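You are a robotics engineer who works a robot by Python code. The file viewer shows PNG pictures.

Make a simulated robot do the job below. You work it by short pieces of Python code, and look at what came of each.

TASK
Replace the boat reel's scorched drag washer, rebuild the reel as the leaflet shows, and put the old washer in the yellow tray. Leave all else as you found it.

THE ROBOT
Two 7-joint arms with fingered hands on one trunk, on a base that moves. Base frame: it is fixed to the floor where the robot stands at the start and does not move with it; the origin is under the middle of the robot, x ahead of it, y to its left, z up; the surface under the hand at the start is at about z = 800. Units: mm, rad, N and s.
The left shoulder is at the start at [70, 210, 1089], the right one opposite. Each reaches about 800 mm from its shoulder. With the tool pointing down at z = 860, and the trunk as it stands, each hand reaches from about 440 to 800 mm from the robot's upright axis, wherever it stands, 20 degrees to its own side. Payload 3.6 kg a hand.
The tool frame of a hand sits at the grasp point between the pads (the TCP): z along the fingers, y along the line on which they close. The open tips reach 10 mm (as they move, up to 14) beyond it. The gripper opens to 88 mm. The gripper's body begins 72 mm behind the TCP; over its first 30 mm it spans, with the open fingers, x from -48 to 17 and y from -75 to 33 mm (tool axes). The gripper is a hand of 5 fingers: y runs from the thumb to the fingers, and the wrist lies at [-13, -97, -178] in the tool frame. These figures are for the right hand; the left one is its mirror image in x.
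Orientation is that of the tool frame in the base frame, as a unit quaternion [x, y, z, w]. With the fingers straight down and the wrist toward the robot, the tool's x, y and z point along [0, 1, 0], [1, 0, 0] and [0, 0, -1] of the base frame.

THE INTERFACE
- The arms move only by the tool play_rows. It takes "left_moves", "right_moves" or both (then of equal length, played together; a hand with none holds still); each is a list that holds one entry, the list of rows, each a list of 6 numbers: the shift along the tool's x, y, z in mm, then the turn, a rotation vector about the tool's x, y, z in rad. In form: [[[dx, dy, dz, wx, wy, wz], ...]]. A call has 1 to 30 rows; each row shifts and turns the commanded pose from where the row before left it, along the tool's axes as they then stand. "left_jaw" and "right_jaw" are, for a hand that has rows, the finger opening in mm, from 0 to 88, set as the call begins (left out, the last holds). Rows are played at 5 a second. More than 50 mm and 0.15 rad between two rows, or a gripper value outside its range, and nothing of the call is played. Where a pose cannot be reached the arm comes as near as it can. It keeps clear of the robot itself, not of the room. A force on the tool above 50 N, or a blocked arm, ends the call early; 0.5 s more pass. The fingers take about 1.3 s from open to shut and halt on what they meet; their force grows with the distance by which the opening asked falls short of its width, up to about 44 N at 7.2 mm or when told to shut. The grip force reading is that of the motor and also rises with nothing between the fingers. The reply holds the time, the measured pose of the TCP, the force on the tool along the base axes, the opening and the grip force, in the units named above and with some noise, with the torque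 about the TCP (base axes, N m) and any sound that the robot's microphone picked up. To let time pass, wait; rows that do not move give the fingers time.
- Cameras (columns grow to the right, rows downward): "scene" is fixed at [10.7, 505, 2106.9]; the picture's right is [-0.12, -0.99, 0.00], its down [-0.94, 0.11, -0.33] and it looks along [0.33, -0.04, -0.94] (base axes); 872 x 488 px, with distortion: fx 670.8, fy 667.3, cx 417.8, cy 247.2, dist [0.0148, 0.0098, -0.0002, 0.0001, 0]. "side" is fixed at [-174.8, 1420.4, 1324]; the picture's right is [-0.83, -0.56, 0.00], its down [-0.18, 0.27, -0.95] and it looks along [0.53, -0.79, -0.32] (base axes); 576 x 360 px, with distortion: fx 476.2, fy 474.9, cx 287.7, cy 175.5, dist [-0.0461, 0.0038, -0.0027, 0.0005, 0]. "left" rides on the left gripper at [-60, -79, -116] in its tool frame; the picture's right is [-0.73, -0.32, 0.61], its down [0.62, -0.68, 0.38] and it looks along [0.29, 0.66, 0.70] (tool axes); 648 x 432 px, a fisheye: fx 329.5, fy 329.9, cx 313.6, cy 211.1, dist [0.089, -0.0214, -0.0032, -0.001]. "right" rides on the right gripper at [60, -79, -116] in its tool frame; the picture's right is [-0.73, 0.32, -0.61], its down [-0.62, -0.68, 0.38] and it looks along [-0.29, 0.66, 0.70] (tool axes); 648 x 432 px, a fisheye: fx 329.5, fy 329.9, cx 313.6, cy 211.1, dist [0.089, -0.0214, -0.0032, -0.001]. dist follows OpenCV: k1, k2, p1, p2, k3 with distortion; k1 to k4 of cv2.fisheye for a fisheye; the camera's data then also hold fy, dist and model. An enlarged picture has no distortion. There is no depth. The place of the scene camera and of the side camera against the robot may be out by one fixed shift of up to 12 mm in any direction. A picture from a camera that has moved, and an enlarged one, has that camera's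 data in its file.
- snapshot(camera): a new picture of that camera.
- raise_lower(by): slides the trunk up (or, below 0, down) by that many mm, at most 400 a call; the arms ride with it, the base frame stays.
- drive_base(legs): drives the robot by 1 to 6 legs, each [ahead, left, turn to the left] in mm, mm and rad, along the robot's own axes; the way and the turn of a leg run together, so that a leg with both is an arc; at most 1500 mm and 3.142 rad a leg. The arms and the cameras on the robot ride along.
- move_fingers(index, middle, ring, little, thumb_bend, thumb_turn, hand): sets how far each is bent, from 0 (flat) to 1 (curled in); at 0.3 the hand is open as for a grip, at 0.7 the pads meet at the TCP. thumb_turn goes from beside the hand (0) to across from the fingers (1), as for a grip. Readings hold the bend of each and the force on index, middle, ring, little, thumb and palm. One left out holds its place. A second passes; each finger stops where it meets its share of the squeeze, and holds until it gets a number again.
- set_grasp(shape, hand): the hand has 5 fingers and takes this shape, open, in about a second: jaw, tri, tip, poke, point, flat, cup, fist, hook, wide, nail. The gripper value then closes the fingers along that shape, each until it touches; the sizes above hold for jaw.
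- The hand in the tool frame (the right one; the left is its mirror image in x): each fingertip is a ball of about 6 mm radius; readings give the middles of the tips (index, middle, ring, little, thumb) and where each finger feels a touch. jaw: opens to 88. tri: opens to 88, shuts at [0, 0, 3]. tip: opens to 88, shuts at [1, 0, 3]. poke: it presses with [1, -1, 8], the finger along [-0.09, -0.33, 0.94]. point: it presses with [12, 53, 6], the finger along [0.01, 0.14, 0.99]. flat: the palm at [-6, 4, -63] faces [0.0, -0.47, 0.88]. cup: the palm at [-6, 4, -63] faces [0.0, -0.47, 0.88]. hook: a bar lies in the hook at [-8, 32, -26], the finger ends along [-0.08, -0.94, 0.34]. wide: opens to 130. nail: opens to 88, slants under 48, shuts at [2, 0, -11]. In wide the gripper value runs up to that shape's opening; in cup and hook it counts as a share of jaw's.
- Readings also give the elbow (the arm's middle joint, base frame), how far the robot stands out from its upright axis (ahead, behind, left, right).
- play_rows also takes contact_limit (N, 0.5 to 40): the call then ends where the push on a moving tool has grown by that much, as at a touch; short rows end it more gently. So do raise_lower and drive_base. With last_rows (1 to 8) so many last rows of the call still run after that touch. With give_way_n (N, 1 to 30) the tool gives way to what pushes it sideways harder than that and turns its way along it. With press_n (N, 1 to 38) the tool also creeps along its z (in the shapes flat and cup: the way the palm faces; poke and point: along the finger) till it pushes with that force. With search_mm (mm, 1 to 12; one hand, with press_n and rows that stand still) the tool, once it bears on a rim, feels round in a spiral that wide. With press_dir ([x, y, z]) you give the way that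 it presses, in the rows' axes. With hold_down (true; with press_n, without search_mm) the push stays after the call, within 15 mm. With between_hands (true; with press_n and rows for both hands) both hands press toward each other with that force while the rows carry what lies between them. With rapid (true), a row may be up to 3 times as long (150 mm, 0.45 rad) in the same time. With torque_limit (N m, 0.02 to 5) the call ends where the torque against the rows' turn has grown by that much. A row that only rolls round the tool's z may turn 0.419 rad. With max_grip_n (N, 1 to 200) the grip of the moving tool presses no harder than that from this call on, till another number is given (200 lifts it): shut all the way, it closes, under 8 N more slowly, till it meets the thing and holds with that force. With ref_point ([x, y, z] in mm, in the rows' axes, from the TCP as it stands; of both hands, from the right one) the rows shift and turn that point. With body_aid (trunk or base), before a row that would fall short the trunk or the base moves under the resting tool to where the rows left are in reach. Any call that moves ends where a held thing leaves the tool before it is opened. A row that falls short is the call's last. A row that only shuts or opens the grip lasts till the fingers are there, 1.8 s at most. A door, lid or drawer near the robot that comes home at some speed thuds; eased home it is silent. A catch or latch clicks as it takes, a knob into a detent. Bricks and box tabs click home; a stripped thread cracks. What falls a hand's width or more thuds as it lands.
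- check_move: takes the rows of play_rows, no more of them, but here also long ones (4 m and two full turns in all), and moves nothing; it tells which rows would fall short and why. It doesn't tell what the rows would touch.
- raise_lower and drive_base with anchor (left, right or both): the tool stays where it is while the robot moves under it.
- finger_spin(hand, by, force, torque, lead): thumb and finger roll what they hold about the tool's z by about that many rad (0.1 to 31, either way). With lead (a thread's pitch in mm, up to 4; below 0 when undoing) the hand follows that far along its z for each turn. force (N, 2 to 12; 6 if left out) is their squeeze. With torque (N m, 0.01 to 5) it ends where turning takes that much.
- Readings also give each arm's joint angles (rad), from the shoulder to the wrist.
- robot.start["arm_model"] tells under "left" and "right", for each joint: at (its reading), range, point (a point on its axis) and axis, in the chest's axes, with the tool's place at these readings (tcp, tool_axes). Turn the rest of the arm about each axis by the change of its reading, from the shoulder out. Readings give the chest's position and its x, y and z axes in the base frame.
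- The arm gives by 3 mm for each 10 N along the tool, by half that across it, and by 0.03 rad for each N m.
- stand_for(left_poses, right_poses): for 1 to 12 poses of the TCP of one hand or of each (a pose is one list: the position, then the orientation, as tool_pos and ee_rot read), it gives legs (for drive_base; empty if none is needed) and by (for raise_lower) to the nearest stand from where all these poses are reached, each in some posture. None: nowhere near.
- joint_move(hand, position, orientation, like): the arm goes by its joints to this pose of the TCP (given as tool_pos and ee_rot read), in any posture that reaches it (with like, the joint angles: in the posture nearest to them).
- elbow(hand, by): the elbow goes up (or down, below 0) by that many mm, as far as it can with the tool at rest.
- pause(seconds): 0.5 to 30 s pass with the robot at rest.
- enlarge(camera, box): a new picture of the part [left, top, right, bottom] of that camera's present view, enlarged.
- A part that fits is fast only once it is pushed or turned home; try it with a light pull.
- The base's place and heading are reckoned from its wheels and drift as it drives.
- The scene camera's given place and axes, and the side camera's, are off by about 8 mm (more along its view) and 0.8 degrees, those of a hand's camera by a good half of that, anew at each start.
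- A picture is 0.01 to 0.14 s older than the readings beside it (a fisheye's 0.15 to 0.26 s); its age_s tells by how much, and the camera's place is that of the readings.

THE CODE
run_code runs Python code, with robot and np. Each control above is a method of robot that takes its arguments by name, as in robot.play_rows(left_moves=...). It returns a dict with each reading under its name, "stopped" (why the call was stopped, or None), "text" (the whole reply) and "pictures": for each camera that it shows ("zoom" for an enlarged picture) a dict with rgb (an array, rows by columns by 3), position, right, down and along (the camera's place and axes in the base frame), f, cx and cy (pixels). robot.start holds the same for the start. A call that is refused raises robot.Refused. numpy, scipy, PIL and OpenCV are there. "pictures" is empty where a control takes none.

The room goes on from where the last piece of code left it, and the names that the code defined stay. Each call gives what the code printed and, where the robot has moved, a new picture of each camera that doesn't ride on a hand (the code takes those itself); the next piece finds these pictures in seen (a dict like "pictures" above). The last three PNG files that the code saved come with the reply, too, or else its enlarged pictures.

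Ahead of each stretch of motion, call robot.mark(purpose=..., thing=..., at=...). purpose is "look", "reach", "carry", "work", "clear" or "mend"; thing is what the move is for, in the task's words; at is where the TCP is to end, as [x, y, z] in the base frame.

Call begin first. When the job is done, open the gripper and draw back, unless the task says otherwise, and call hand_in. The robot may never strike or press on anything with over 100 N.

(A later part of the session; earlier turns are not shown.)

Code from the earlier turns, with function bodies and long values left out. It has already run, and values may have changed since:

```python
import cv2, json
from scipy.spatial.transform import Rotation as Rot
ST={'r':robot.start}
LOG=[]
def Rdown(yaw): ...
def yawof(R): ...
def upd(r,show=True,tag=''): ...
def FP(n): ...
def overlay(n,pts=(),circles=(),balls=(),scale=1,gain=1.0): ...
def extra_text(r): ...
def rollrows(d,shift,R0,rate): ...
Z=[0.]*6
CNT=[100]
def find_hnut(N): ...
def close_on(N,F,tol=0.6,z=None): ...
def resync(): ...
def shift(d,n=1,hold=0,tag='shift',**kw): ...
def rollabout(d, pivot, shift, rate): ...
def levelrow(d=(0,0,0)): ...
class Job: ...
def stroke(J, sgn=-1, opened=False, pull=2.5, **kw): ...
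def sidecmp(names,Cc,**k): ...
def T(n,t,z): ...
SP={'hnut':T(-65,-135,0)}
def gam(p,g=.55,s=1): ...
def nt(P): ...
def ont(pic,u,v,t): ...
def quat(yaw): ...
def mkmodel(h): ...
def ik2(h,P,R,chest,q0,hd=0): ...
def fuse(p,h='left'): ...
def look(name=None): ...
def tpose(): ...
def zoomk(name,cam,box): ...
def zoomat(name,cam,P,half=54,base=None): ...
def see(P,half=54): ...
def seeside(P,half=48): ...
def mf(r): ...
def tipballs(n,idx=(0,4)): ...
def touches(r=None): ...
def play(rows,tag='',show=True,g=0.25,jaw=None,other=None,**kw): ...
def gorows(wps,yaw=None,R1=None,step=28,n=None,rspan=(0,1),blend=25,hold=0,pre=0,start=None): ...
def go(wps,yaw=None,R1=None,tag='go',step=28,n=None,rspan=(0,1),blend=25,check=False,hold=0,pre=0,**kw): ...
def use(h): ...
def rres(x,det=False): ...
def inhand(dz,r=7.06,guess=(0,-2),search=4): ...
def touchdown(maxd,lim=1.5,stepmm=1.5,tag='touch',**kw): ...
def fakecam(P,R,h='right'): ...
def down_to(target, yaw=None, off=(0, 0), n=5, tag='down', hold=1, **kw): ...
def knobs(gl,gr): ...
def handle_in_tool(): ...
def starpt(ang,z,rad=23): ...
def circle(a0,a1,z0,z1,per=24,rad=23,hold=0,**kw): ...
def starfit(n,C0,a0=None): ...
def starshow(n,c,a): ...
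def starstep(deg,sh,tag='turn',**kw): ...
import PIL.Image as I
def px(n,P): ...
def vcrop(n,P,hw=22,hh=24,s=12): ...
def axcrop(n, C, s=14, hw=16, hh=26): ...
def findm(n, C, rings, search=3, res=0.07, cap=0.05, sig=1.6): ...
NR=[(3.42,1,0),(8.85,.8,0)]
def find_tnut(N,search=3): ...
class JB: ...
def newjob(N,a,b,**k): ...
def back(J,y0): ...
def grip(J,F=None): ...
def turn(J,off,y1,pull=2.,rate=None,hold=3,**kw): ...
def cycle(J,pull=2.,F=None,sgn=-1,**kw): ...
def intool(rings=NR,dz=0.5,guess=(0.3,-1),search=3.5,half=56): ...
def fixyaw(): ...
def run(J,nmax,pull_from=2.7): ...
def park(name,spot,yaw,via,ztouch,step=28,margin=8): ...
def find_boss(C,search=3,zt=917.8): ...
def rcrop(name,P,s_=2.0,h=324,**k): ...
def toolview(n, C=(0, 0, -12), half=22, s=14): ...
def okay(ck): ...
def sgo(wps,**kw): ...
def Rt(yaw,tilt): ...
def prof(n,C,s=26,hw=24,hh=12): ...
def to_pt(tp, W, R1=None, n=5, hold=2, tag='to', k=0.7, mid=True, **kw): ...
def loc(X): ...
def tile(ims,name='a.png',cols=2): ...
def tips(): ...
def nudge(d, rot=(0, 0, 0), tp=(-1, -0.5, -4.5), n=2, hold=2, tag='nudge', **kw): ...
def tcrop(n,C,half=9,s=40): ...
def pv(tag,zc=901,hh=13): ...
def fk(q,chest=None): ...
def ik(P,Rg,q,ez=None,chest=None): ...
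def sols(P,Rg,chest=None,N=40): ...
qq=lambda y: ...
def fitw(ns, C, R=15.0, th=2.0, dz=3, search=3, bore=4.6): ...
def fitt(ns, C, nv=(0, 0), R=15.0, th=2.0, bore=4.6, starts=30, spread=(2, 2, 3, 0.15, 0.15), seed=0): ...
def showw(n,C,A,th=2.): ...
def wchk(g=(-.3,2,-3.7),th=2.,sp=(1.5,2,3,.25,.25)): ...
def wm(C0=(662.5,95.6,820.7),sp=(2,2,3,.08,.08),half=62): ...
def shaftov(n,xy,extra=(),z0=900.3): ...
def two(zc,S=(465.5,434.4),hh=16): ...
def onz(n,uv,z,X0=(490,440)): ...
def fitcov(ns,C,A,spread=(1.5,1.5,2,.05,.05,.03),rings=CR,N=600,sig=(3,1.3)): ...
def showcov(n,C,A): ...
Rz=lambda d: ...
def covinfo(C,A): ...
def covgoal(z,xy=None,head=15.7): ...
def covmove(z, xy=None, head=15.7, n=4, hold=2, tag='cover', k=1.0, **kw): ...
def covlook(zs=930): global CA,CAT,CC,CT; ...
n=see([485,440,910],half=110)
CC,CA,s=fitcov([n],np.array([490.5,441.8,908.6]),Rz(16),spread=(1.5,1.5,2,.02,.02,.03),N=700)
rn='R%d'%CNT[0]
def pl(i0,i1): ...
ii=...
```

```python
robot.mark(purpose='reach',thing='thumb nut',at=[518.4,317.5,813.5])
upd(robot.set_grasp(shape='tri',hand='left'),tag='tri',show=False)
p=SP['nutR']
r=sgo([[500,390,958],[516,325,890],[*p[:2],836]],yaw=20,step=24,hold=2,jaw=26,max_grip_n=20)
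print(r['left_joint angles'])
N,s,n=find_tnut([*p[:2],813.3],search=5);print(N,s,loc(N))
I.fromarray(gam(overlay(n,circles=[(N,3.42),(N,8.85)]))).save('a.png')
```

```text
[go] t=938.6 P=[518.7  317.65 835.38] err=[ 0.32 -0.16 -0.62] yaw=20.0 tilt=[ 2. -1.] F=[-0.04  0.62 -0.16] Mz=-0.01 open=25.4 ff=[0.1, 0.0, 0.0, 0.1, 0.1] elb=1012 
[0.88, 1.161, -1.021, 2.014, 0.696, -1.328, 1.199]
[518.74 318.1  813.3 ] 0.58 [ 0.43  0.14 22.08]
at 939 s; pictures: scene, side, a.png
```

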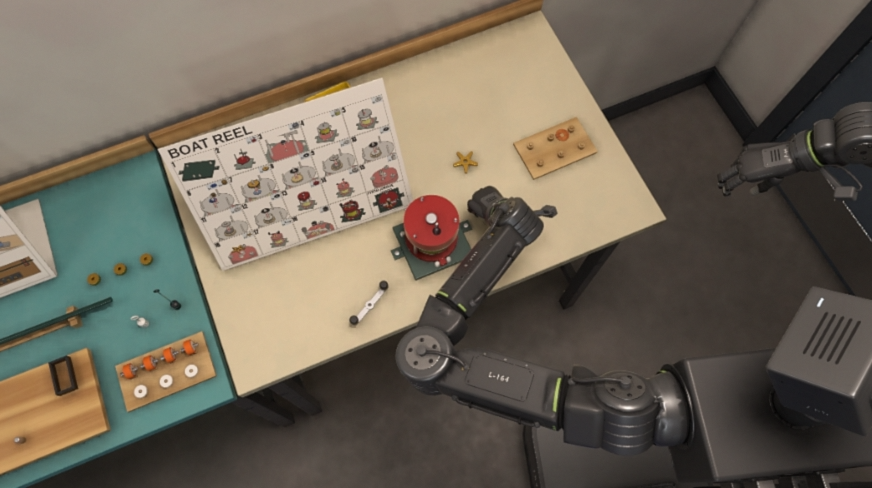

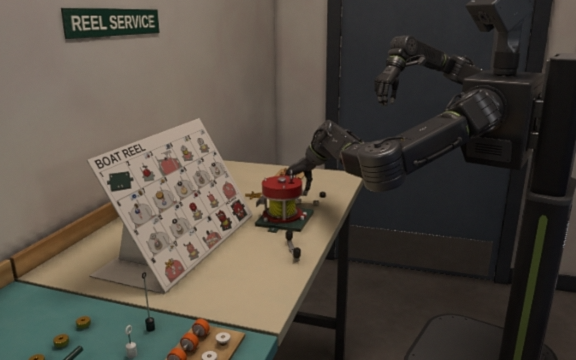

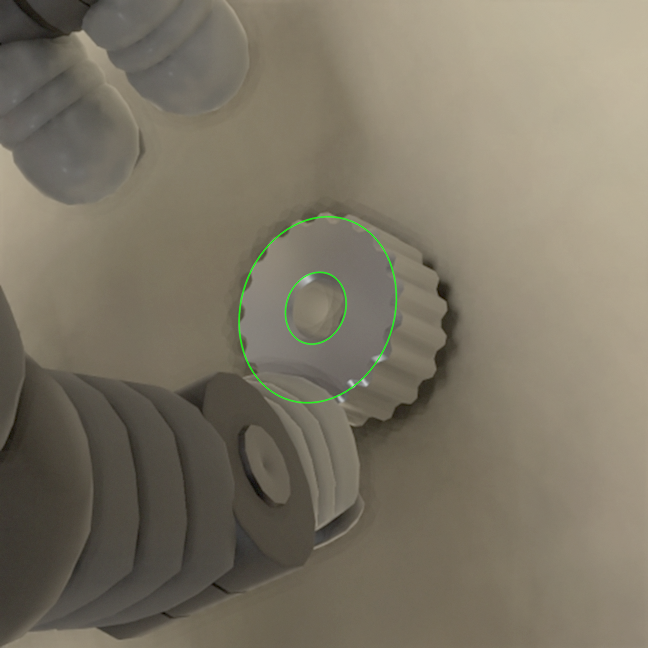

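```python
def chain(segs):
    # rows for check_move along a list of (position, yaw) poses
    c,Q=ST['cmd'];rows=[];p=c.copy();R=Q.copy()
    for pos,yw in segs:
        y0=yawof(R);d=np.radians(yw)-y0;n=int(max(1,np.ceil(abs(d)/.6)));p0=p.copy()
        for i in range(1,n+1):
            pn=p0+(np.array(pos,float)-p0)*i/n;Rn=Rdown(y0+d*i/n)
            rows.append([*map(float,R.T@(pn-p)),*map(float,Rot.from_matrix(R.T@Rn).as_rotvec())]);p,R=pn,Rn
    return robot.check_move(left_moves=[rows])['text'].split('\n')[0][:400]
for y1 in (45,60,70,90):
    print(y1,chain([([518.7,318,813.5],20),([512,335,900],35),([482.7,395.5,940],y1),([482.7,395.5,922],y1),([482.7,395.5,922],-45),([482.7,395.5,922],y1)]))
print(chain([([518.7,318,813.5],20),([512,335,900],35),([482.7,395.5,940],45),([482.7,395.5,922],45),([482.7,395.5,922],-70),([482.7,395.5,922],-100)]))
```

```text
45 every row is in reach
60 left hand would fall short: row 3 (row 3: joint 3, 6 at its end (1 is at the shoulder); short by 6.0 mm and 0.035 rad; another posture of the arm reaches the last pose; with body_aid the robot looks for a place from which the rows are in reach)
70 left hand would fall short: row 4, 5, 6, 13 (row 4: joint 3, 6 at its end (1 is at the shoulder); short by 19.0 mm and 0.14 rad; another posture of the arm reaches the last pose; with body_aid the robot looks for a place from which the rows are in reach)
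90 left hand would fall short: row 4, 5, 6, 13 (row 4: joint 3, 6 at its end (1 is at the shoulder); short by 34.0 mm and 0.419 rad; another posture of the arm reaches the last pose; with body_aid the robot looks for a place from which the rows are in reach)
every row is in reach
at 939 s; pictures: scene, side
```

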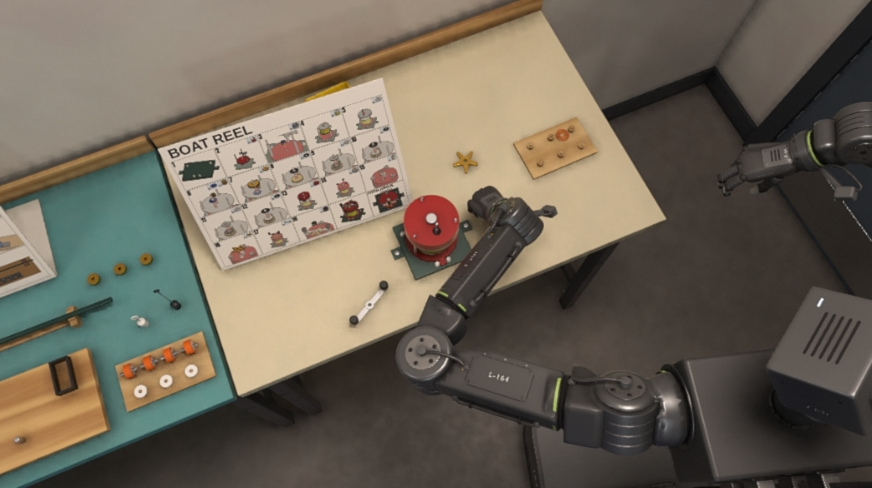

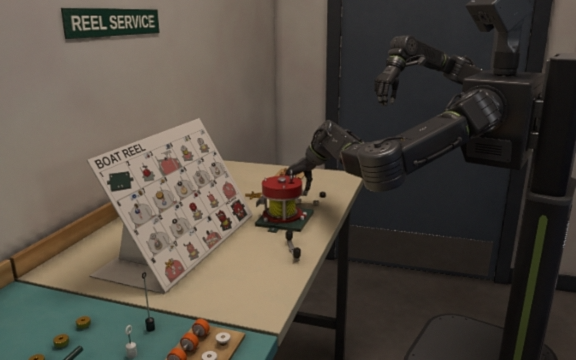

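```python
robot.mark(purpose='reach',thing='thumb nut',at=[518.4,317.5,813.5])
r=upd(robot.elbow(hand='left',by=170),tag='elbow');resync()
print(r['left_joint angles'],r['left_elbow'],tpose()[0])
for y1 in (70,85):
    print(y1,chain([([518.7,318,813.5],20),([512,335,900],35),([482.7,395.5,940],y1),([482.7,395.5,922],y1),([482.7,395.5,922],-45),([482.7,395.5,922],y1)]))
N,s,n=find_tnut([*p[:2],813.3],search=5);print(N,s,loc(N))
```

```text
[elbow] t=940.7 stop=None pos=[519.2 317.9 834.2] yaw=20.0 zax=[    2.79     0.49 -1000.  ] F=[-0.3, -0.4, -0.2] M=[-0.01, 0.01, 0.0] open=25.4 grip=0.0 ff=[0.0, 0.0, 0.1, 0.1, 0.0, 0.0]
[2.089, 1.035, -2.508, 2.012, 0.834, -0.929, 1.646] [233.9, 466.2, 1159.4] [519.   317.59 835.45]
70 left hand would fall short: row 4, 5, 6, 13 (row 4: joint 3, 6 at its end (1 is at the shoulder); short by 19.0 mm and 0.14 rad; another posture of the arm reaches the last pose; with body_aid the robot looks for a place from which the rows are in reach)
85 left hand would fall short: row 4, 5, 6, 13 (row 4: joint 3, 6 at its end (1 is at the shoulder); short by 31.0 mm and 0.349 rad; another posture of the arm reaches the last pose; with body_aid the robot looks for a place from which the rows are in reach)
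[518.49 318.59 813.3 ] 0.59 [ 1.14 -0.2  22.15]
at 941 s; pictures: scene, side, 1822_zoom.png
```

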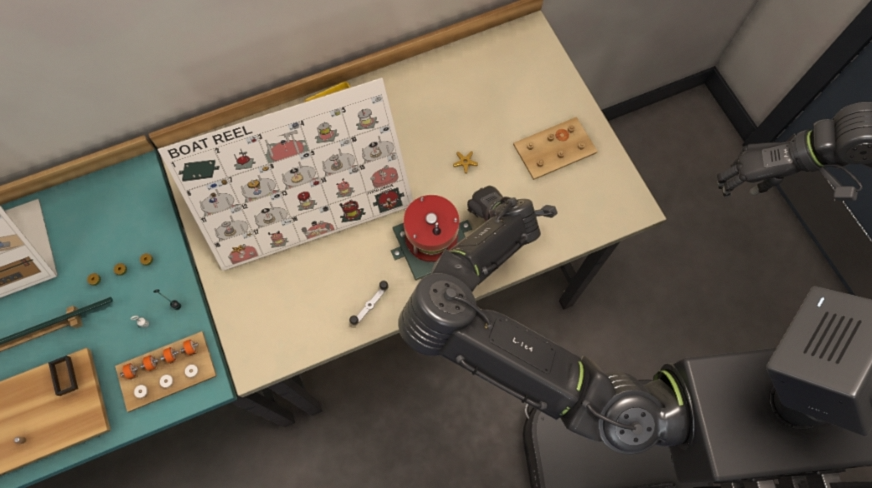

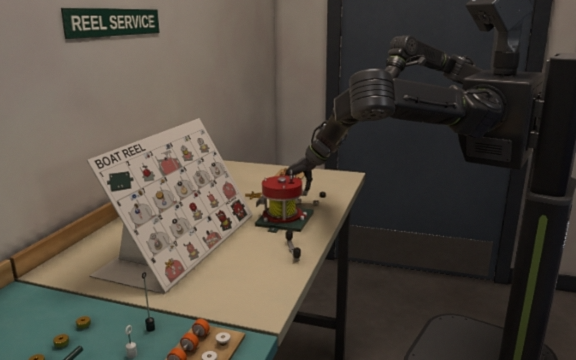

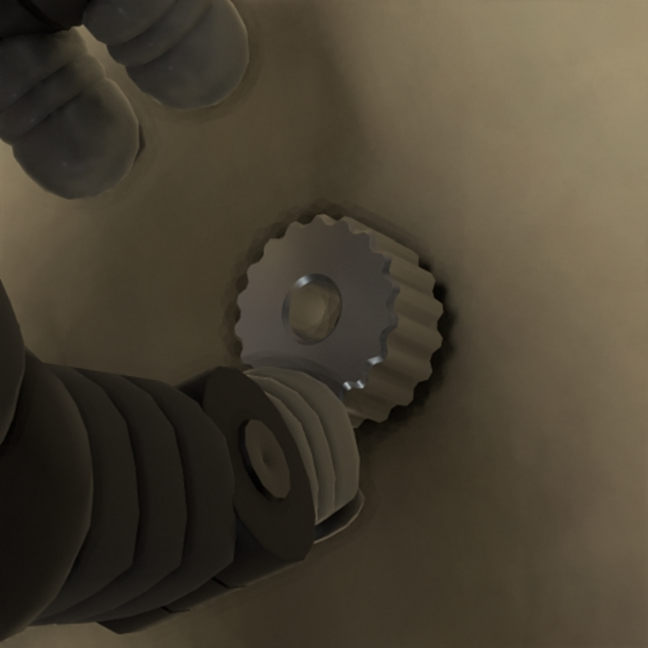

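```python
pl(1,14)
print(LOG[5][1]['text'][:1200])
for nm,xy in (('R',(482.7,395.5)),('L',(459,477.5)),('F',(535.6,455))):
    for y1,y0 in ((50,-45),(55,-45),(60,-50),(70,-50),(45,-100),(40,-80)):
        print(nm,y1,y0,chain([([518.7,318,813.5],20),([512,335,900],30),([*xy,965],30),([*xy,940],y1),([*xy,922],y1),([*xy,922],y0),([*xy,922],y1)])[:130])
```

```text
1 above nut 3.8 [ 466.7  435.5 1005.3] 16 tip 39.2 0.0 0.0 0.0 Mz 0.03 [ 0.1  1.8 -0.   2.   1.4 -1.1  0.8] 1172 
2 at nut 5.3 [462.2 434.9 946.3] 16 tip 31.1 0.0 0.0 0.1 Mz -0.03 [ 0.2  1.8 -0.2  2.   1.3 -1.   0.9] 1149 
3 settle 5.8 [462.2 434.8 946.4] 16 tip 31.1 0.0 0.0 0.0 Mz 0.02 [ 0.2  1.8 -0.2  2.   1.3 -1.   0.9] 1149 
4 centre 6.8 [462.8 433.6 943.9] 16 tip 21.2 0.0 0.0 0.0 Mz 0.01 [ 0.2  1.8 -0.2  2.   1.3 -1.   0.9] 1146 
5 spin 67.1 [464.2 432.7 948.1] 79 tip 22.9 0.0 0.0 0.0 Mz 0.0 [-0.5  2.3  0.2  1.9  1.5 -1.3  2.1] 1266 
6 back 69.6 [463.3 434.6 945.9] -45 tip 28.7 0.0 0.1 0.0 Mz -0.01 [-0.2  1.7  0.2  1.7  2.2 -1.  -0.8] 1133 
7 grip 71.3 [463.  434.7 945.6] -45 tip 15.1 11.9 0.0 12.5 Mz 0.01 [-0.2  1.7  0.2  1.7  2.2 -1.  -0.8] 1133 
8 turn 73.0 [463.3 434.4 945.7] -5 tip 15.3 13.0 0.0 13.2 Mz -0.02 [ 0.1  1.9 -0.3  1.9  1.7 -0.7  0.3] 1186 
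9 turn 75.3 [463.1 434.5 945.7] 80 tip 15.5 13.1 0.0 13.3 Mz -0.04 [-0.5  2.3  0.2  1.9  1.5 -1.3  2.1] 1269 
10 open 77.0 [463.1 434.7 945.7] 80 tip 27.9 0.0 0.0 0.0 Mz 0.02 [-0.5  2.3  0.2  1.9  1.5 -1.3  2.1] 1269 
11 back 79.7 [463.4 432.4 944.9] -93 tip 29.1 0.2 0.0 0.1 Mz -0.06 [-0.7  2.2  0.2  1.3  2.9 -1.4 -2. ] 1209 
12 grip 80.8 [461.9 433.2 945.4] -93 tip 14.8 2.3 0.0 0.5 Mz 0.0 [-0.7  2.2  0.2  1.3  2.9 -1.4 -2. ] 1209 
13 turn 83.1 [461.9 435.4 948.2] 4 tip 0.1 0.3 0.0 0.1 Mz 0.0 [-0.2  2.5 -0.4  2.   2.3 -0.1  0.1] 1313 S
time_s: 67.1
left_tool_pos: [464.2, 432.7, 948.1]
left_ee_rot: [0.097, 0.995, -0.005, -0.005]
left_contact_force: [-0.5, -0.1, -0.3]
left_mean force: [0.22, 0.12, -0.21]
left_moment: [0.01, -0.01, 0.0]
left_opening: 22.9
left_grip_force: 0.1
left_shape: tip
left_bend: [0.59, 0.93, 0.95, 0.97, 0.6, 1.0]
left_finger forces: [0.0, 0.0, 0.0, 0.0, 0.0, 0.0]
left_fingertips: [[0.2, 16.1, 3.2], [7.1, -2.4, -39.8], [21.1, -7.0, -46.5], [31.2, -6.8, -51.8], [0.2, -18.4, 3.9]]
left_joint angles: [-0.454, 2.327, 0.175, 1.936, 1.499, -1.285, 2.089]
left_elbow: [188.9, 429.5, 1266.0]
right_tool_pos: [464.4, 91.9, 1072.7]
right_ee_rot: [0.708, 0.706, 0.0, 0.0]
right_contact_force: [-0.5, 0.5, -0.4]
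right_mean force: [-0.01, 0.1, -0.11]
right_moment: [0.04, 0.0, -0.01]
right_opening: 87.5
right_grip_force: 0.0
right_shape: jaw
right_bend: [0.3, 0.3, 0.3, 0.3, 0.3, 0.97]
right_finger forces: [0.1, 0.1, 0.0, 0.0, 0.0, 0.0]
right_fingertips: [[5.0, 49.2, 2.1], [-8.8, 50.2, 2.7], [-22.7, 50.2, -0.4], [-36.0, 47.8, -15.3], [-0.2, -51.4, 0.7]]
right_joint angles: [2.227, 0.094, -1.726, 1.674, 1.564, -1.415, 1.581]
right_elbow: [317.4, -211.0, 1270.2]
trunk travel left (down, up): [-622.0, 318.0]
robot 
R 50 -45 every row is in reach
R 55 -45 every row is in reach
R 60 -50 left hand would fall short: row 4 (row 4: joint 3, 6 at its end (1 is at the shoulder); short by 3.0 mm and 0.07 rad; another post
R 70 -50 left hand would fall short: row 5, 6, 7, 14 (row 5: joint 3, 6 at its end (1 is at the shoulder); short by 8.0 mm and 0.262 rad; a
R 45 -100 every row is in reach
R 40 -80 every row is in reach
L 50 -45 left hand would fall short: row 4 (row 4: joint 3, 6 at its end (1 is at the shoulder); short by 8.0 mm and 0.122 rad; another pos
L 55 -45 left hand would fall short: row 4, 5, 11 (row 4: joint 3, 6 at its end (1 is at the shoulder); short by 12.0 mm and 0.227 rad; ano
L 60 -50 left hand would fall short: row 4, 5, 13 (row 4: joint 3, 6 at its end (1 is at the shoulder); short by 15.0 mm and 0.332 rad; ano
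L 70 -50 left hand would fall short: row 4 (row 4: joint 6 at its end (1 is at the shoulder); short by 5.0 mm and 0.175 rad; another postur
L 45 -100 left hand would fall short: row 10, 11 (row 10: joint 3, 6 at its end (1 is at the shoulder); short by 1.0 mm and 0.332 rad; anoth
L 40 -80 every row is in reach
F 50 -45 every row is in reach
F 55 -45 every row is in reach
F 60 -50 every row is in reach
F 70 -50 every row is in reach
F 45 -100 left hand would fall short: row 10, 11 (row 10: joint 3, 5, 6 at its end (1 is at the shoulder); short by 1.0 mm and 0.367 rad; an
F 40 -80 every row is in reach
at 941 s; pictures: scene, side
```

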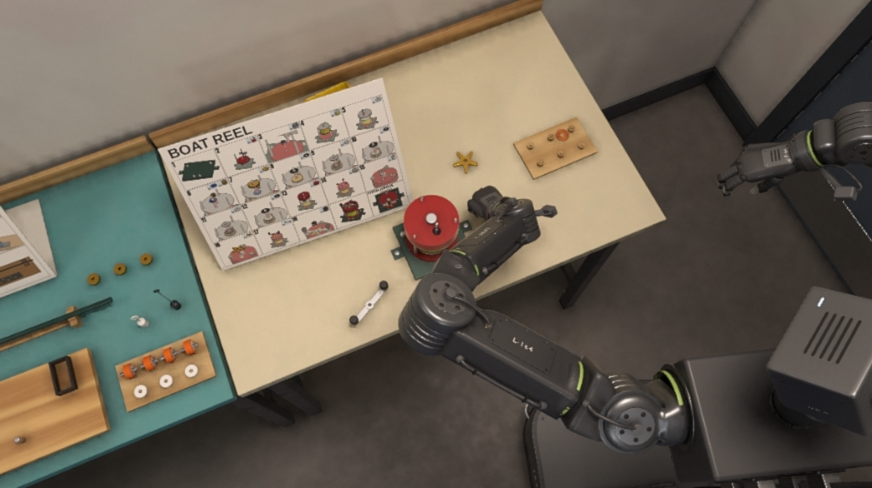

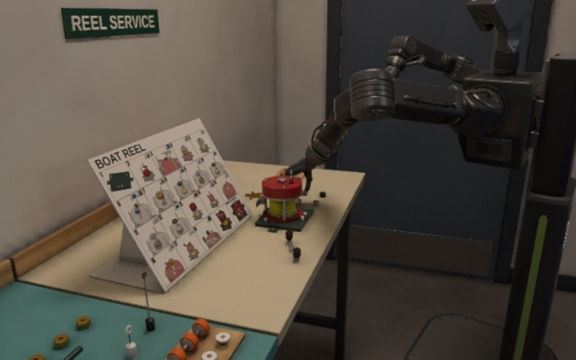

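```python
def picknut(N,yaw=20):
    r=down_to([N[0],N[1],813.6],yaw=yaw,off=(0,0.6),n=4,hold=2)
    N2,s,n=find_tnut([N[0],N[1],813.3],search=3);P,R=tpose();off=np.r_[N2[:2],813.4]-P-R@[0,.6,0];print('nut',N2,s,np.round(R.T@off,1))
    rows=[levelrow(off*.85),Z] if np.abs(off).max()>.9 else [Z]
    r=play(rows+[Z,Z],tag='close',jaw=0,max_grip_n=8,g=0);ff=r['left_finger forces']
    if min(ff[0]+ff[1],ff[4])<3: r=play([Z,Z],tag='close2',g=0);ff=r['left_finger forces']
    return min(ff[0]+ff[1],ff[4])>3
def nutin(tag=''):
    P,R=tpose();g=P+R@[0,.6,0.3];n=see(g,half=56)
    C,A,s=fitring([n],g,NRT,spread=(2,2,2.5,.12,.12))
    print('nut in tool',np.round(loc(C),1),'tilt deg',np.round(np.degrees(A[:2,2]),1),s);return C,A,n
NRT=[((0,0,0),3.42,1.),((0,0,0),8.85,1.)]
def fitring(ns,C,rings,spread,N=800):
    return fitcov(ns,np.array(C,float),np.eye(3),spread=(*spread,1e-6),rings=rings,N=N)
ok=picknut(N)
if ok:
    robot.mark(purpose='carry',thing='thumb nut',at=[482.7,395.5,924])
    r=sgo([[518,318.5,835],[510,338,905],[486,388,942],[482.7,395.0,938]],yaw=50,step=20,hold=2,rspan=(0.2,1),blend=15)
    C,A,n=nutin()
    CNT[0]+=1;rn='R%d'%CNT[0];zoomat(rn,'right',[483,395.5,922],half=54)
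    n2=see([483,395.5,925],half=60)
    tile([gam(overlay(n,circles=[(C,3.42,A),(C,8.85,A)])),gam(FP(rn))],'a.png',cols=2)
    I.fromarray(np.hstack([prof(rn,[483,395.5,925],s=18,hw=20,hh=20),prof(n2,[483,395.5,925],s=18,hw=20,hh=20)])).save('b.png')
```

```text
[down] t=942.1 P=[516.75 318.1  813.13] err=[-1.18 -0.28 -0.47] yaw=19.9 tilt=[1. 1.] F=[0.12 0.13 0.06] Mz=-0.02 open=25.4 ff=[0.0, 0.1, 0.0, 0.0, 0.0] elb=1138 
nut [517.58 316.94 813.3 ] 0.6 [-1.4 -0.2 -0.3]
[close] t=943.5 P=[517.57 317.12 814.31] err=[-0.29 -0.04  0.6 ] yaw=19.9 tilt=[2. 1.] F=[-0.05  0.13  0.09] Mz=0.04 open=12.2 ff=[4.0, 3.3, 0.0, 0.1, 7.2] elb=1134 
[go] t=946.5 P=[482.26 394.79 938.66] err=[-0.44 -0.21  0.66] yaw=50.3 tilt=[ 0. -2.] F=[-0.53  0.17 -0.74] Mz=0.02 open=12.4 ff=[3.5, 3.7, 0.0, 0.0, 7.0] elb=1165 
nut in tool [2.8 4.  3.8] tilt deg [-0.1  2.5] 0.5
at 947 s; pictures: scene, side, a.png, b.png
```

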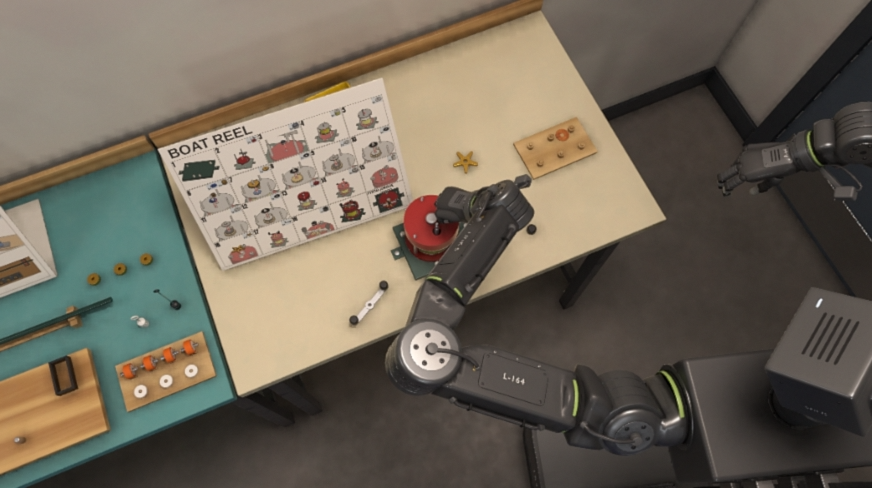

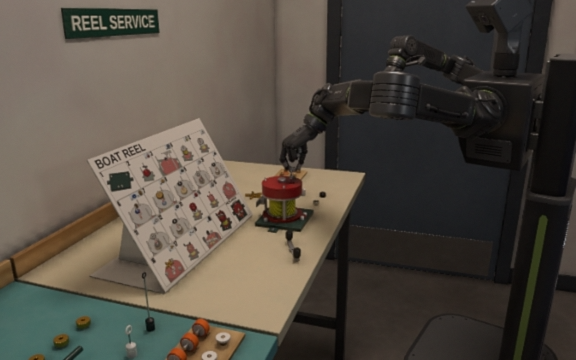

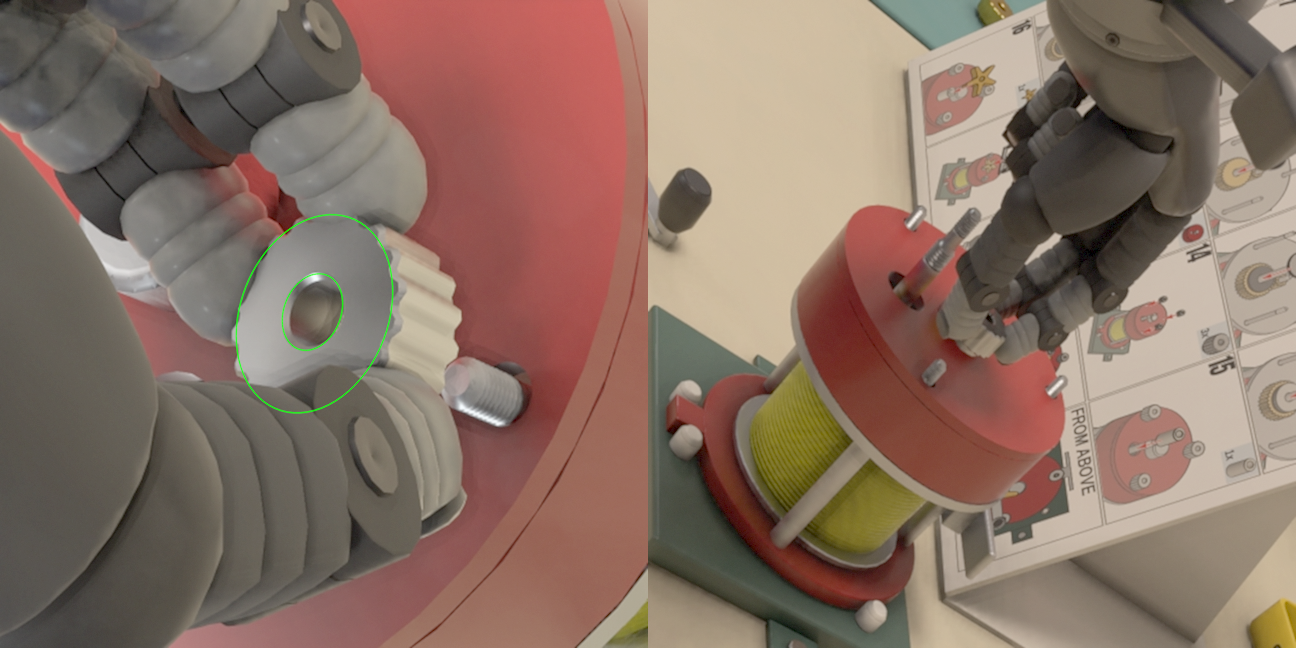

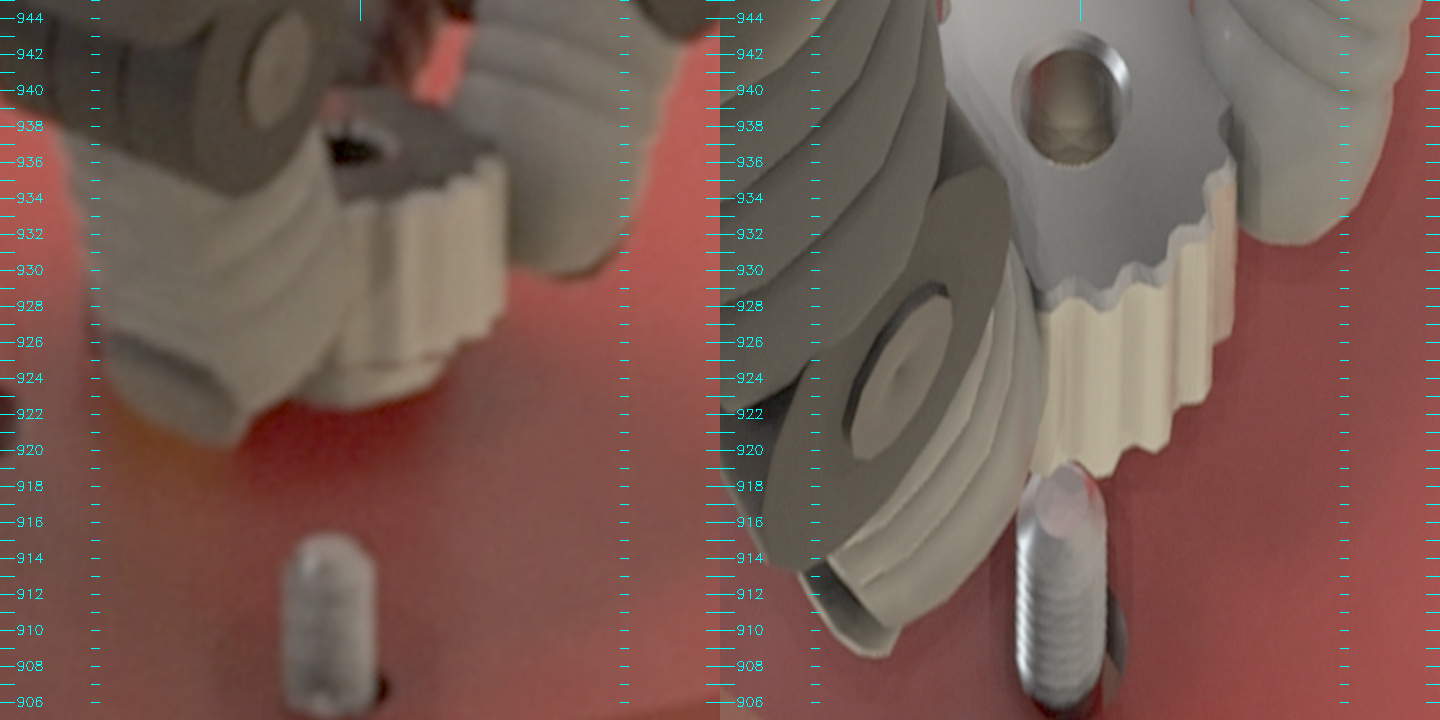

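```python
def views2(xy,zc,s=18,hw=20,hh=20):
    CNT[0]+=1;rn='R%d'%CNT[0];zoomat(rn,'right',[*xy,zc],half=54)
    n2=see([*xy,zc],half=60)
    I.fromarray(np.hstack([prof(rn,[*xy,zc],s=s,hw=hw,hh=hh),prof(n2,[*xy,zc],s=s,hw=hw,hh=hh)])).save('b.png');return n2,rn
r=shift([-0.75,-0.4,-8],n=3,hold=1)
r=shift([0,0,-8],n=6,tag='touch',contact_limit=1.2)
n2,rn=views2((482.3,395.3),918)
```

```text
[shift] t=947.5 P=[481.81 393.63 930.24] err=[-0.03 -0.91  0.08] yaw=50.2 tilt=[ 1. -1.] F=[-0.2 -0.2 -0.3] Mz=0.04 open=12.4 ff=[3.4, 3.9, 0.0, 0.0, 7.0] elb=1164 
[touch] t=949.5 P=[481.61 395.35 924.21] err=[-0.22  1.03  2.03] yaw=50.2 tilt=[ 1. -1.] F=[ 1.8  0.9 -0.7] Mz=-0.01 open=11.1 ff=[4.8, 4.0, 0.0, 0.0, 6.6] elb=1163 ["stopped in row 6 (left hand): the force on the tool changed by as much as was asked; the commanded pose now lies on the row's line, as far along as the tool got"]
at 950 s; pictures: scene, side, b.png
```

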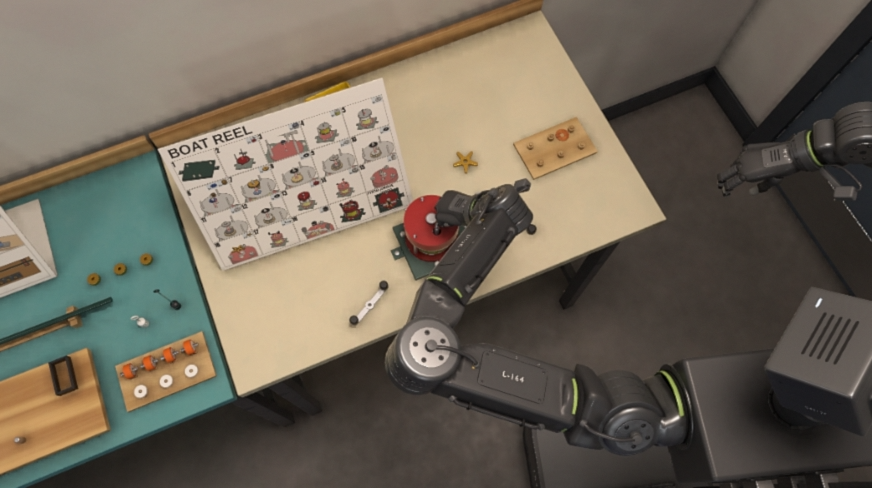

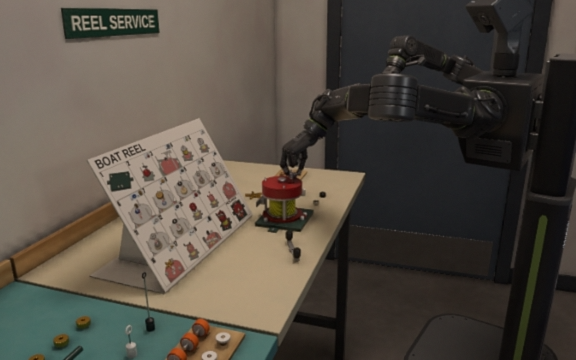

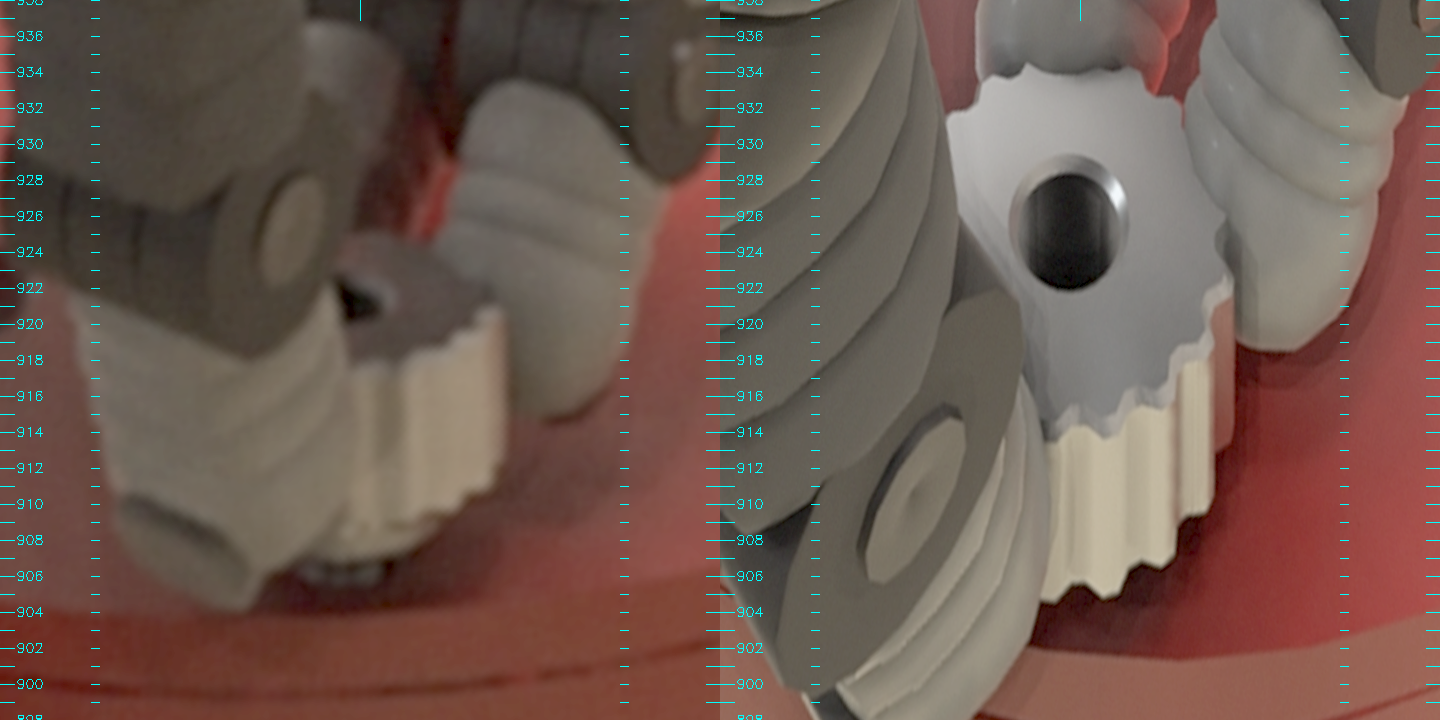

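```python
P,R=tpose()
robot.mark(purpose='work',thing='thumb nut',at=[float(P[0]),float(P[1]),921.0])
Nn=P+R@[0,.6,0];J=newjob([Nn[0]+.3,Nn[1],924.0],-45,50,o=np.array([0,.6,0]),w=24)
def first(J,press=2):
    c,Q=ST['cmd'];d=np.radians(J.a)-yawof(Q);y0=yawof(tpose()[1])
    r=play(rollabout(d,c+Q@J.o,np.zeros(3),J.rf)+[Z]*2,tag='start',g=0,press_n=press,torque_limit=0.2)
    J.turned+=(yawof(tpose()[1])-y0)/2/np.pi;print('turned',J.turned,r['left_joint angles']);return r
r=first(J)
n2,rn=views2((482.3,395.3),918)
print(chain([(ST['cmd'][0],70),(ST['cmd'][0],-45)]));print(chain([(ST['cmd'][0],55),(ST['cmd'][0],-45)]))
```

```text
[start] t=951.6 P=[480.68 395.16 922.82] err=[-0.9  -1.07 -1.39] yaw=-45.0 tilt=[-0.  3.] F=[-0.22  0.55  2.17] Mz=0.03 open=10.4 ff=[4.5, 4.5, 0.0, 0.1, 7.8] elb=1115 
turned -0.26461254108073223 [2.283, 1.449, -2.332, 1.714, 2.026, -0.974, -0.679]
left hand would fall short: row 4, 5 (row 4: joint 3, 6 at its end (1 is at the shoulder); short by 2.0 mm and 0.157 rad; another posture of the arm reaches the last pose; with body_aid the robot looks for a place from which the rows are in reach)
every row is in reach
at 952 s; pictures: scene, side, b.png
```

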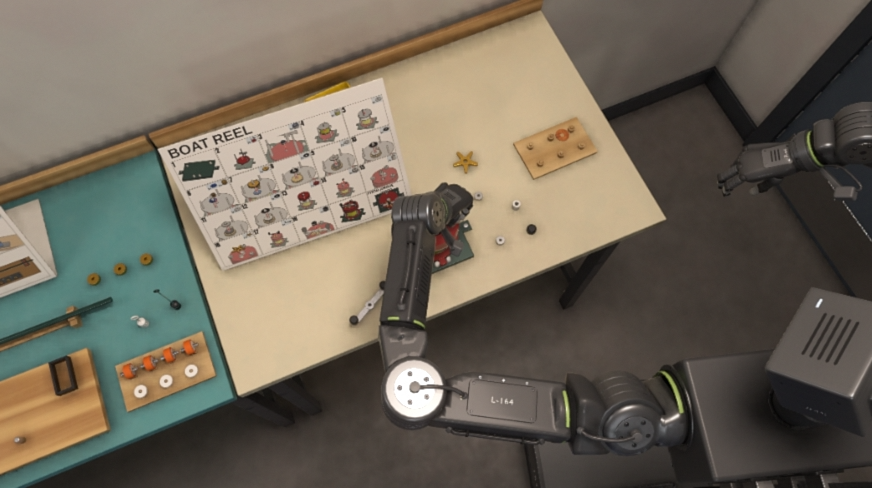

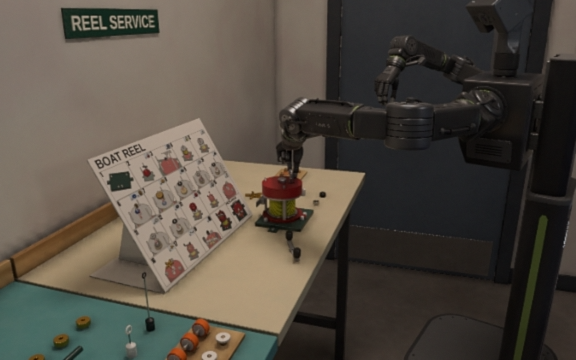

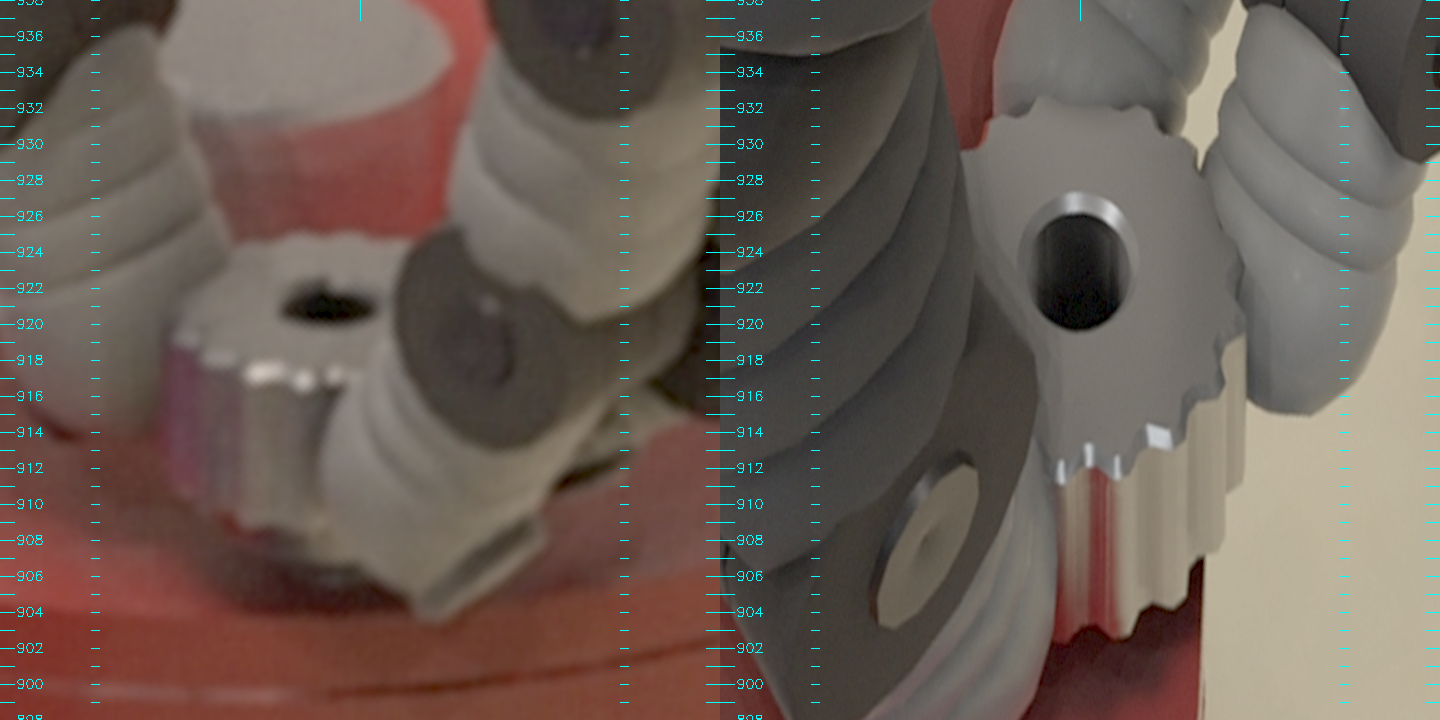

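```python
def boreh(xy,zc=920):
    CNT[0]+=1;rn='R%d'%CNT[0];zoomat(rn,'right',[*xy,zc],half=54)
    im=prof(rn,[*xy,zc],s=18,hw=12,hh=10).astype(float);L=cv2.GaussianBlur(im.mean(2),(0,0),2);sub=L[40:-110,150:250]
    w=np.clip(sub.min()+14-sub,0,None);ii,jj=np.indices(w.shape)
    return round(zc+10-((w*ii).sum()/w.sum()+40)/18,2),round(((w*jj).sum()/w.sum()+150)/18-12,2),im.astype(np.uint8)
J.N[2]=923.6;J.b=55
XYR=(482.3,395.3);ims=[];h=boreh(XYR);print(h[:2]);ims.append(h[2])
for i in range(2):
    r=back(J,J.b)
    off=grip(J)
    if off is None: break
    r=first(J,press=1.5);J.N[2]-=0.27
    h=boreh(XYR);print(h[:2]);ims.append(h[2])
    if r['stopped']: break
else:
    r=play([[0,0,-1,0,0,0]]*2+[Z]*3,tag='pull',g=0);h=boreh(XYR);print(h[:2]);ims.append(h[2])
I.fromarray(np.hstack(ims)).save('a.png')
```

```text
(np.float64(920.83), np.float64(-1.64))
  nut [482.4 396.2 923.6] s=0.7 off=[ 1.4 -0.2 -0.1] | open 7.4 ff (3.5, 1.5, 6.4) F [0.0, -1.7, 0.5]
[start] t=957.8 P=[481.61 395.52 921.27] err=[ 0.59 -1.21 -2.4 ] yaw=-45.1 tilt=[-1. -4.] F=[ 1.3  -0.08  2.68] Mz=-0.01 open=9.2 ff=[5.9, 4.4, 0.0, 0.1, 7.7] elb=1117 
turned -0.5425825780337972 [2.297, 1.443, -2.351, 1.705, 2.046, -0.97, -0.695]
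(np.float64(921.01), np.float64(-1.07))
  nut [481.  395.9 923.3] s=0.68 off=[-0.6 -1.9  0.1] | open 10.1 ff (3.9, 2.3, 5.6) F [-0.7, 0.6, 0.6]
[start] t=963.9 P=[480.88 395.99 922.25] err=[ 0.04  0.65 -1.01] yaw=-44.8 tilt=[-3.  1.] F=[1.38 0.05 1.82] Mz=0.04 open=10.2 ff=[6.3, 6.1, 0.0, 0.0, 7.3] elb=1116 
turned -0.8196880158154054 [2.332, 1.443, -2.377, 1.71, 2.039, -0.976, -0.681]
(np.float64(918.58), np.float64(-2.51))
[pull] t=965.8 P=[480.86 396.91 922.47] err=[-0.03  0.92 -1.78] yaw=-44.8 tilt=[-4.  0.] F=[ 0.92 -0.46 -0.1 ] Mz=0.0 open=9.0 ff=[6.3, 6.9, 0.0, 0.1, 6.8] elb=1117 
(np.float64(918.63), np.float64(-3.53))
at 966 s; pictures: scene, side, a.png
```

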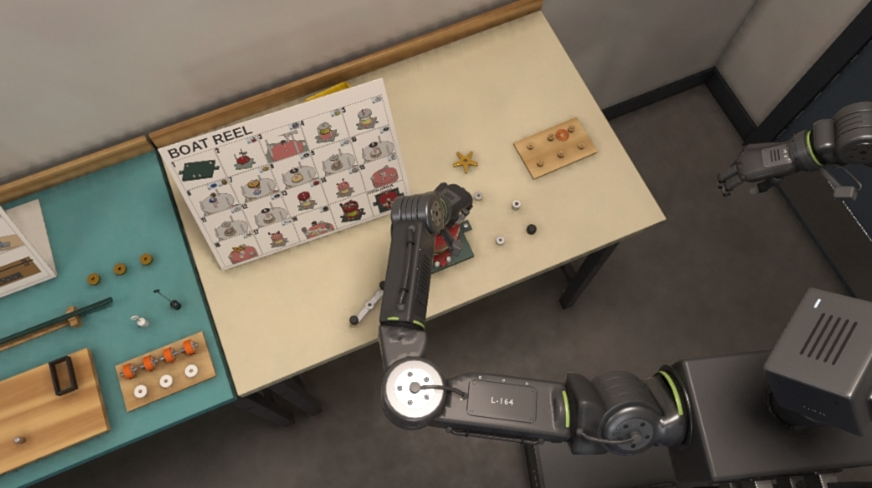

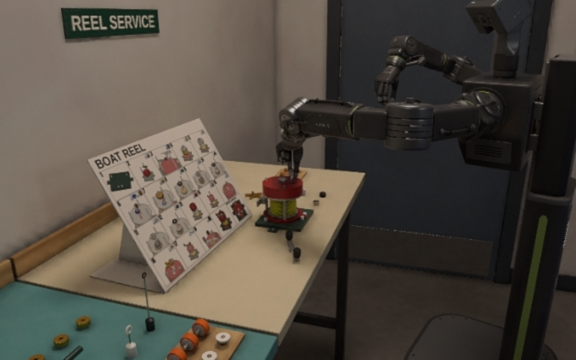

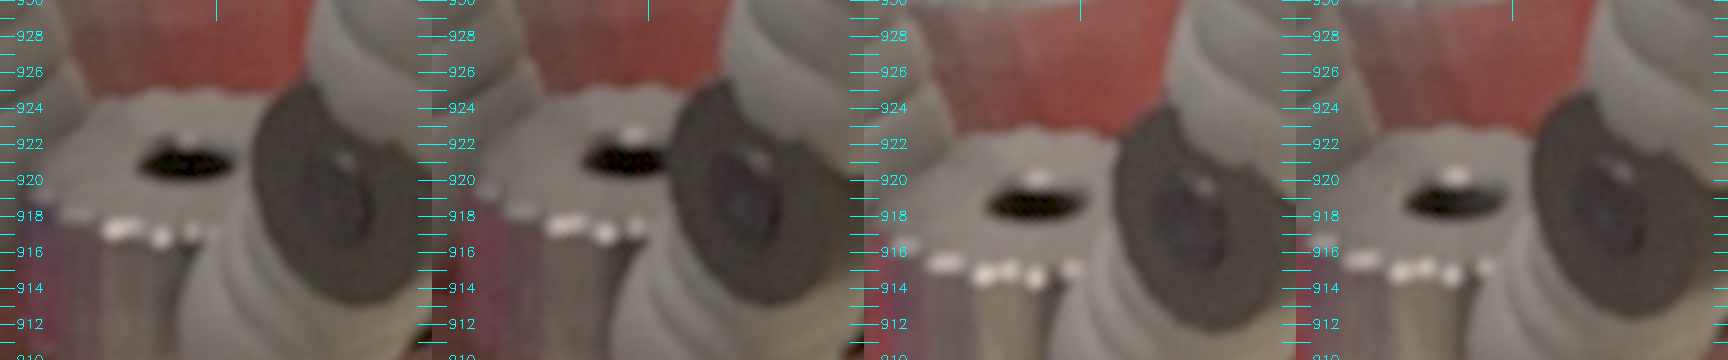

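```python
def doup(J,nmax,tl=0.13):
    for i in range(nmax):
        s=cycle(J,pull=0,sgn=+1,torque_limit=tl);fixyaw()
        if s!='ok' or extra_text(ST['r']): break
        if abs(ST['r']['left_moment'][2])>0.09: s='torque';break
    print(s);return s
def sideview(xy,zc=915,hw=24,hh=20,s=14):
    CNT[0]+=1;rn='R%d'%CNT[0];zoomat(rn,'right',[*xy,zc],half=54);return prof(rn,[*xy,zc],s=s,hw=hw,hh=hh)
SV=[sideview(XYR)]
s=doup(J,4)
SV.append(sideview(XYR));I.fromarray(np.hstack(SV)).save('a.png')
```

```text
nut [479.2 394.1 923.1] s=0.71 off=[-0.1 -2.1 -0. ] | open 11.5 ff (4.2, 2.6, 5.6) F [1.9, 0.0, -1.1]
   t=972.6 turned -1.10 F=[ 0.55 -0.08 -0.09] Mz=0.02 open 9.5 ff (3.4, 2.8, 5.2) err [-0.2  0.  -0.7] elb 1105
  nut [479.8 394.3 922.8] s=0.69 off=[-0.6  0.8 -1. ] | open 12.3 ff (3.6, 3.8, 7.5) F [-1.1, -1.0, 0.4]
   t=980.0 turned -1.38 F=[ 0.77  1.25 -0.11] Mz=-0.01 open 11.1 ff (3.3, 4.7, 7.1) err [-0.   0.4  0.1] elb 1109
  nut [479.6 393.8 922.5] s=0.69 off=[0.1 0.  0.7] | open 11.5 ff (3.6, 2.5, 6.6) F [0.5, -0.8, 0.1]
   t=987.4 turned -1.65 F=[0.56 0.32 0.41] Mz=0.02 open 12.0 ff (3.7, 4.6, 7.1) err [-0.5 -0.9 -0.1] elb 1108
  nut [478.7 393.7 922.2] s=0.68 off=[ 0.5 -0.4 -0.1] | open 11.1 ff (3.2, 3.8, 6.8) F [-0.5, 0.2, 0.0]
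   t=994.6 turned -1.93 F=[ 1.3   0.26 -0.23] Mz=0.05 open 10.2 ff (2.6, 4.9, 4.6) err [0.8 0.5 0.4] elb 1109
ok
at 995 s; pictures: scene, side, a.png
```

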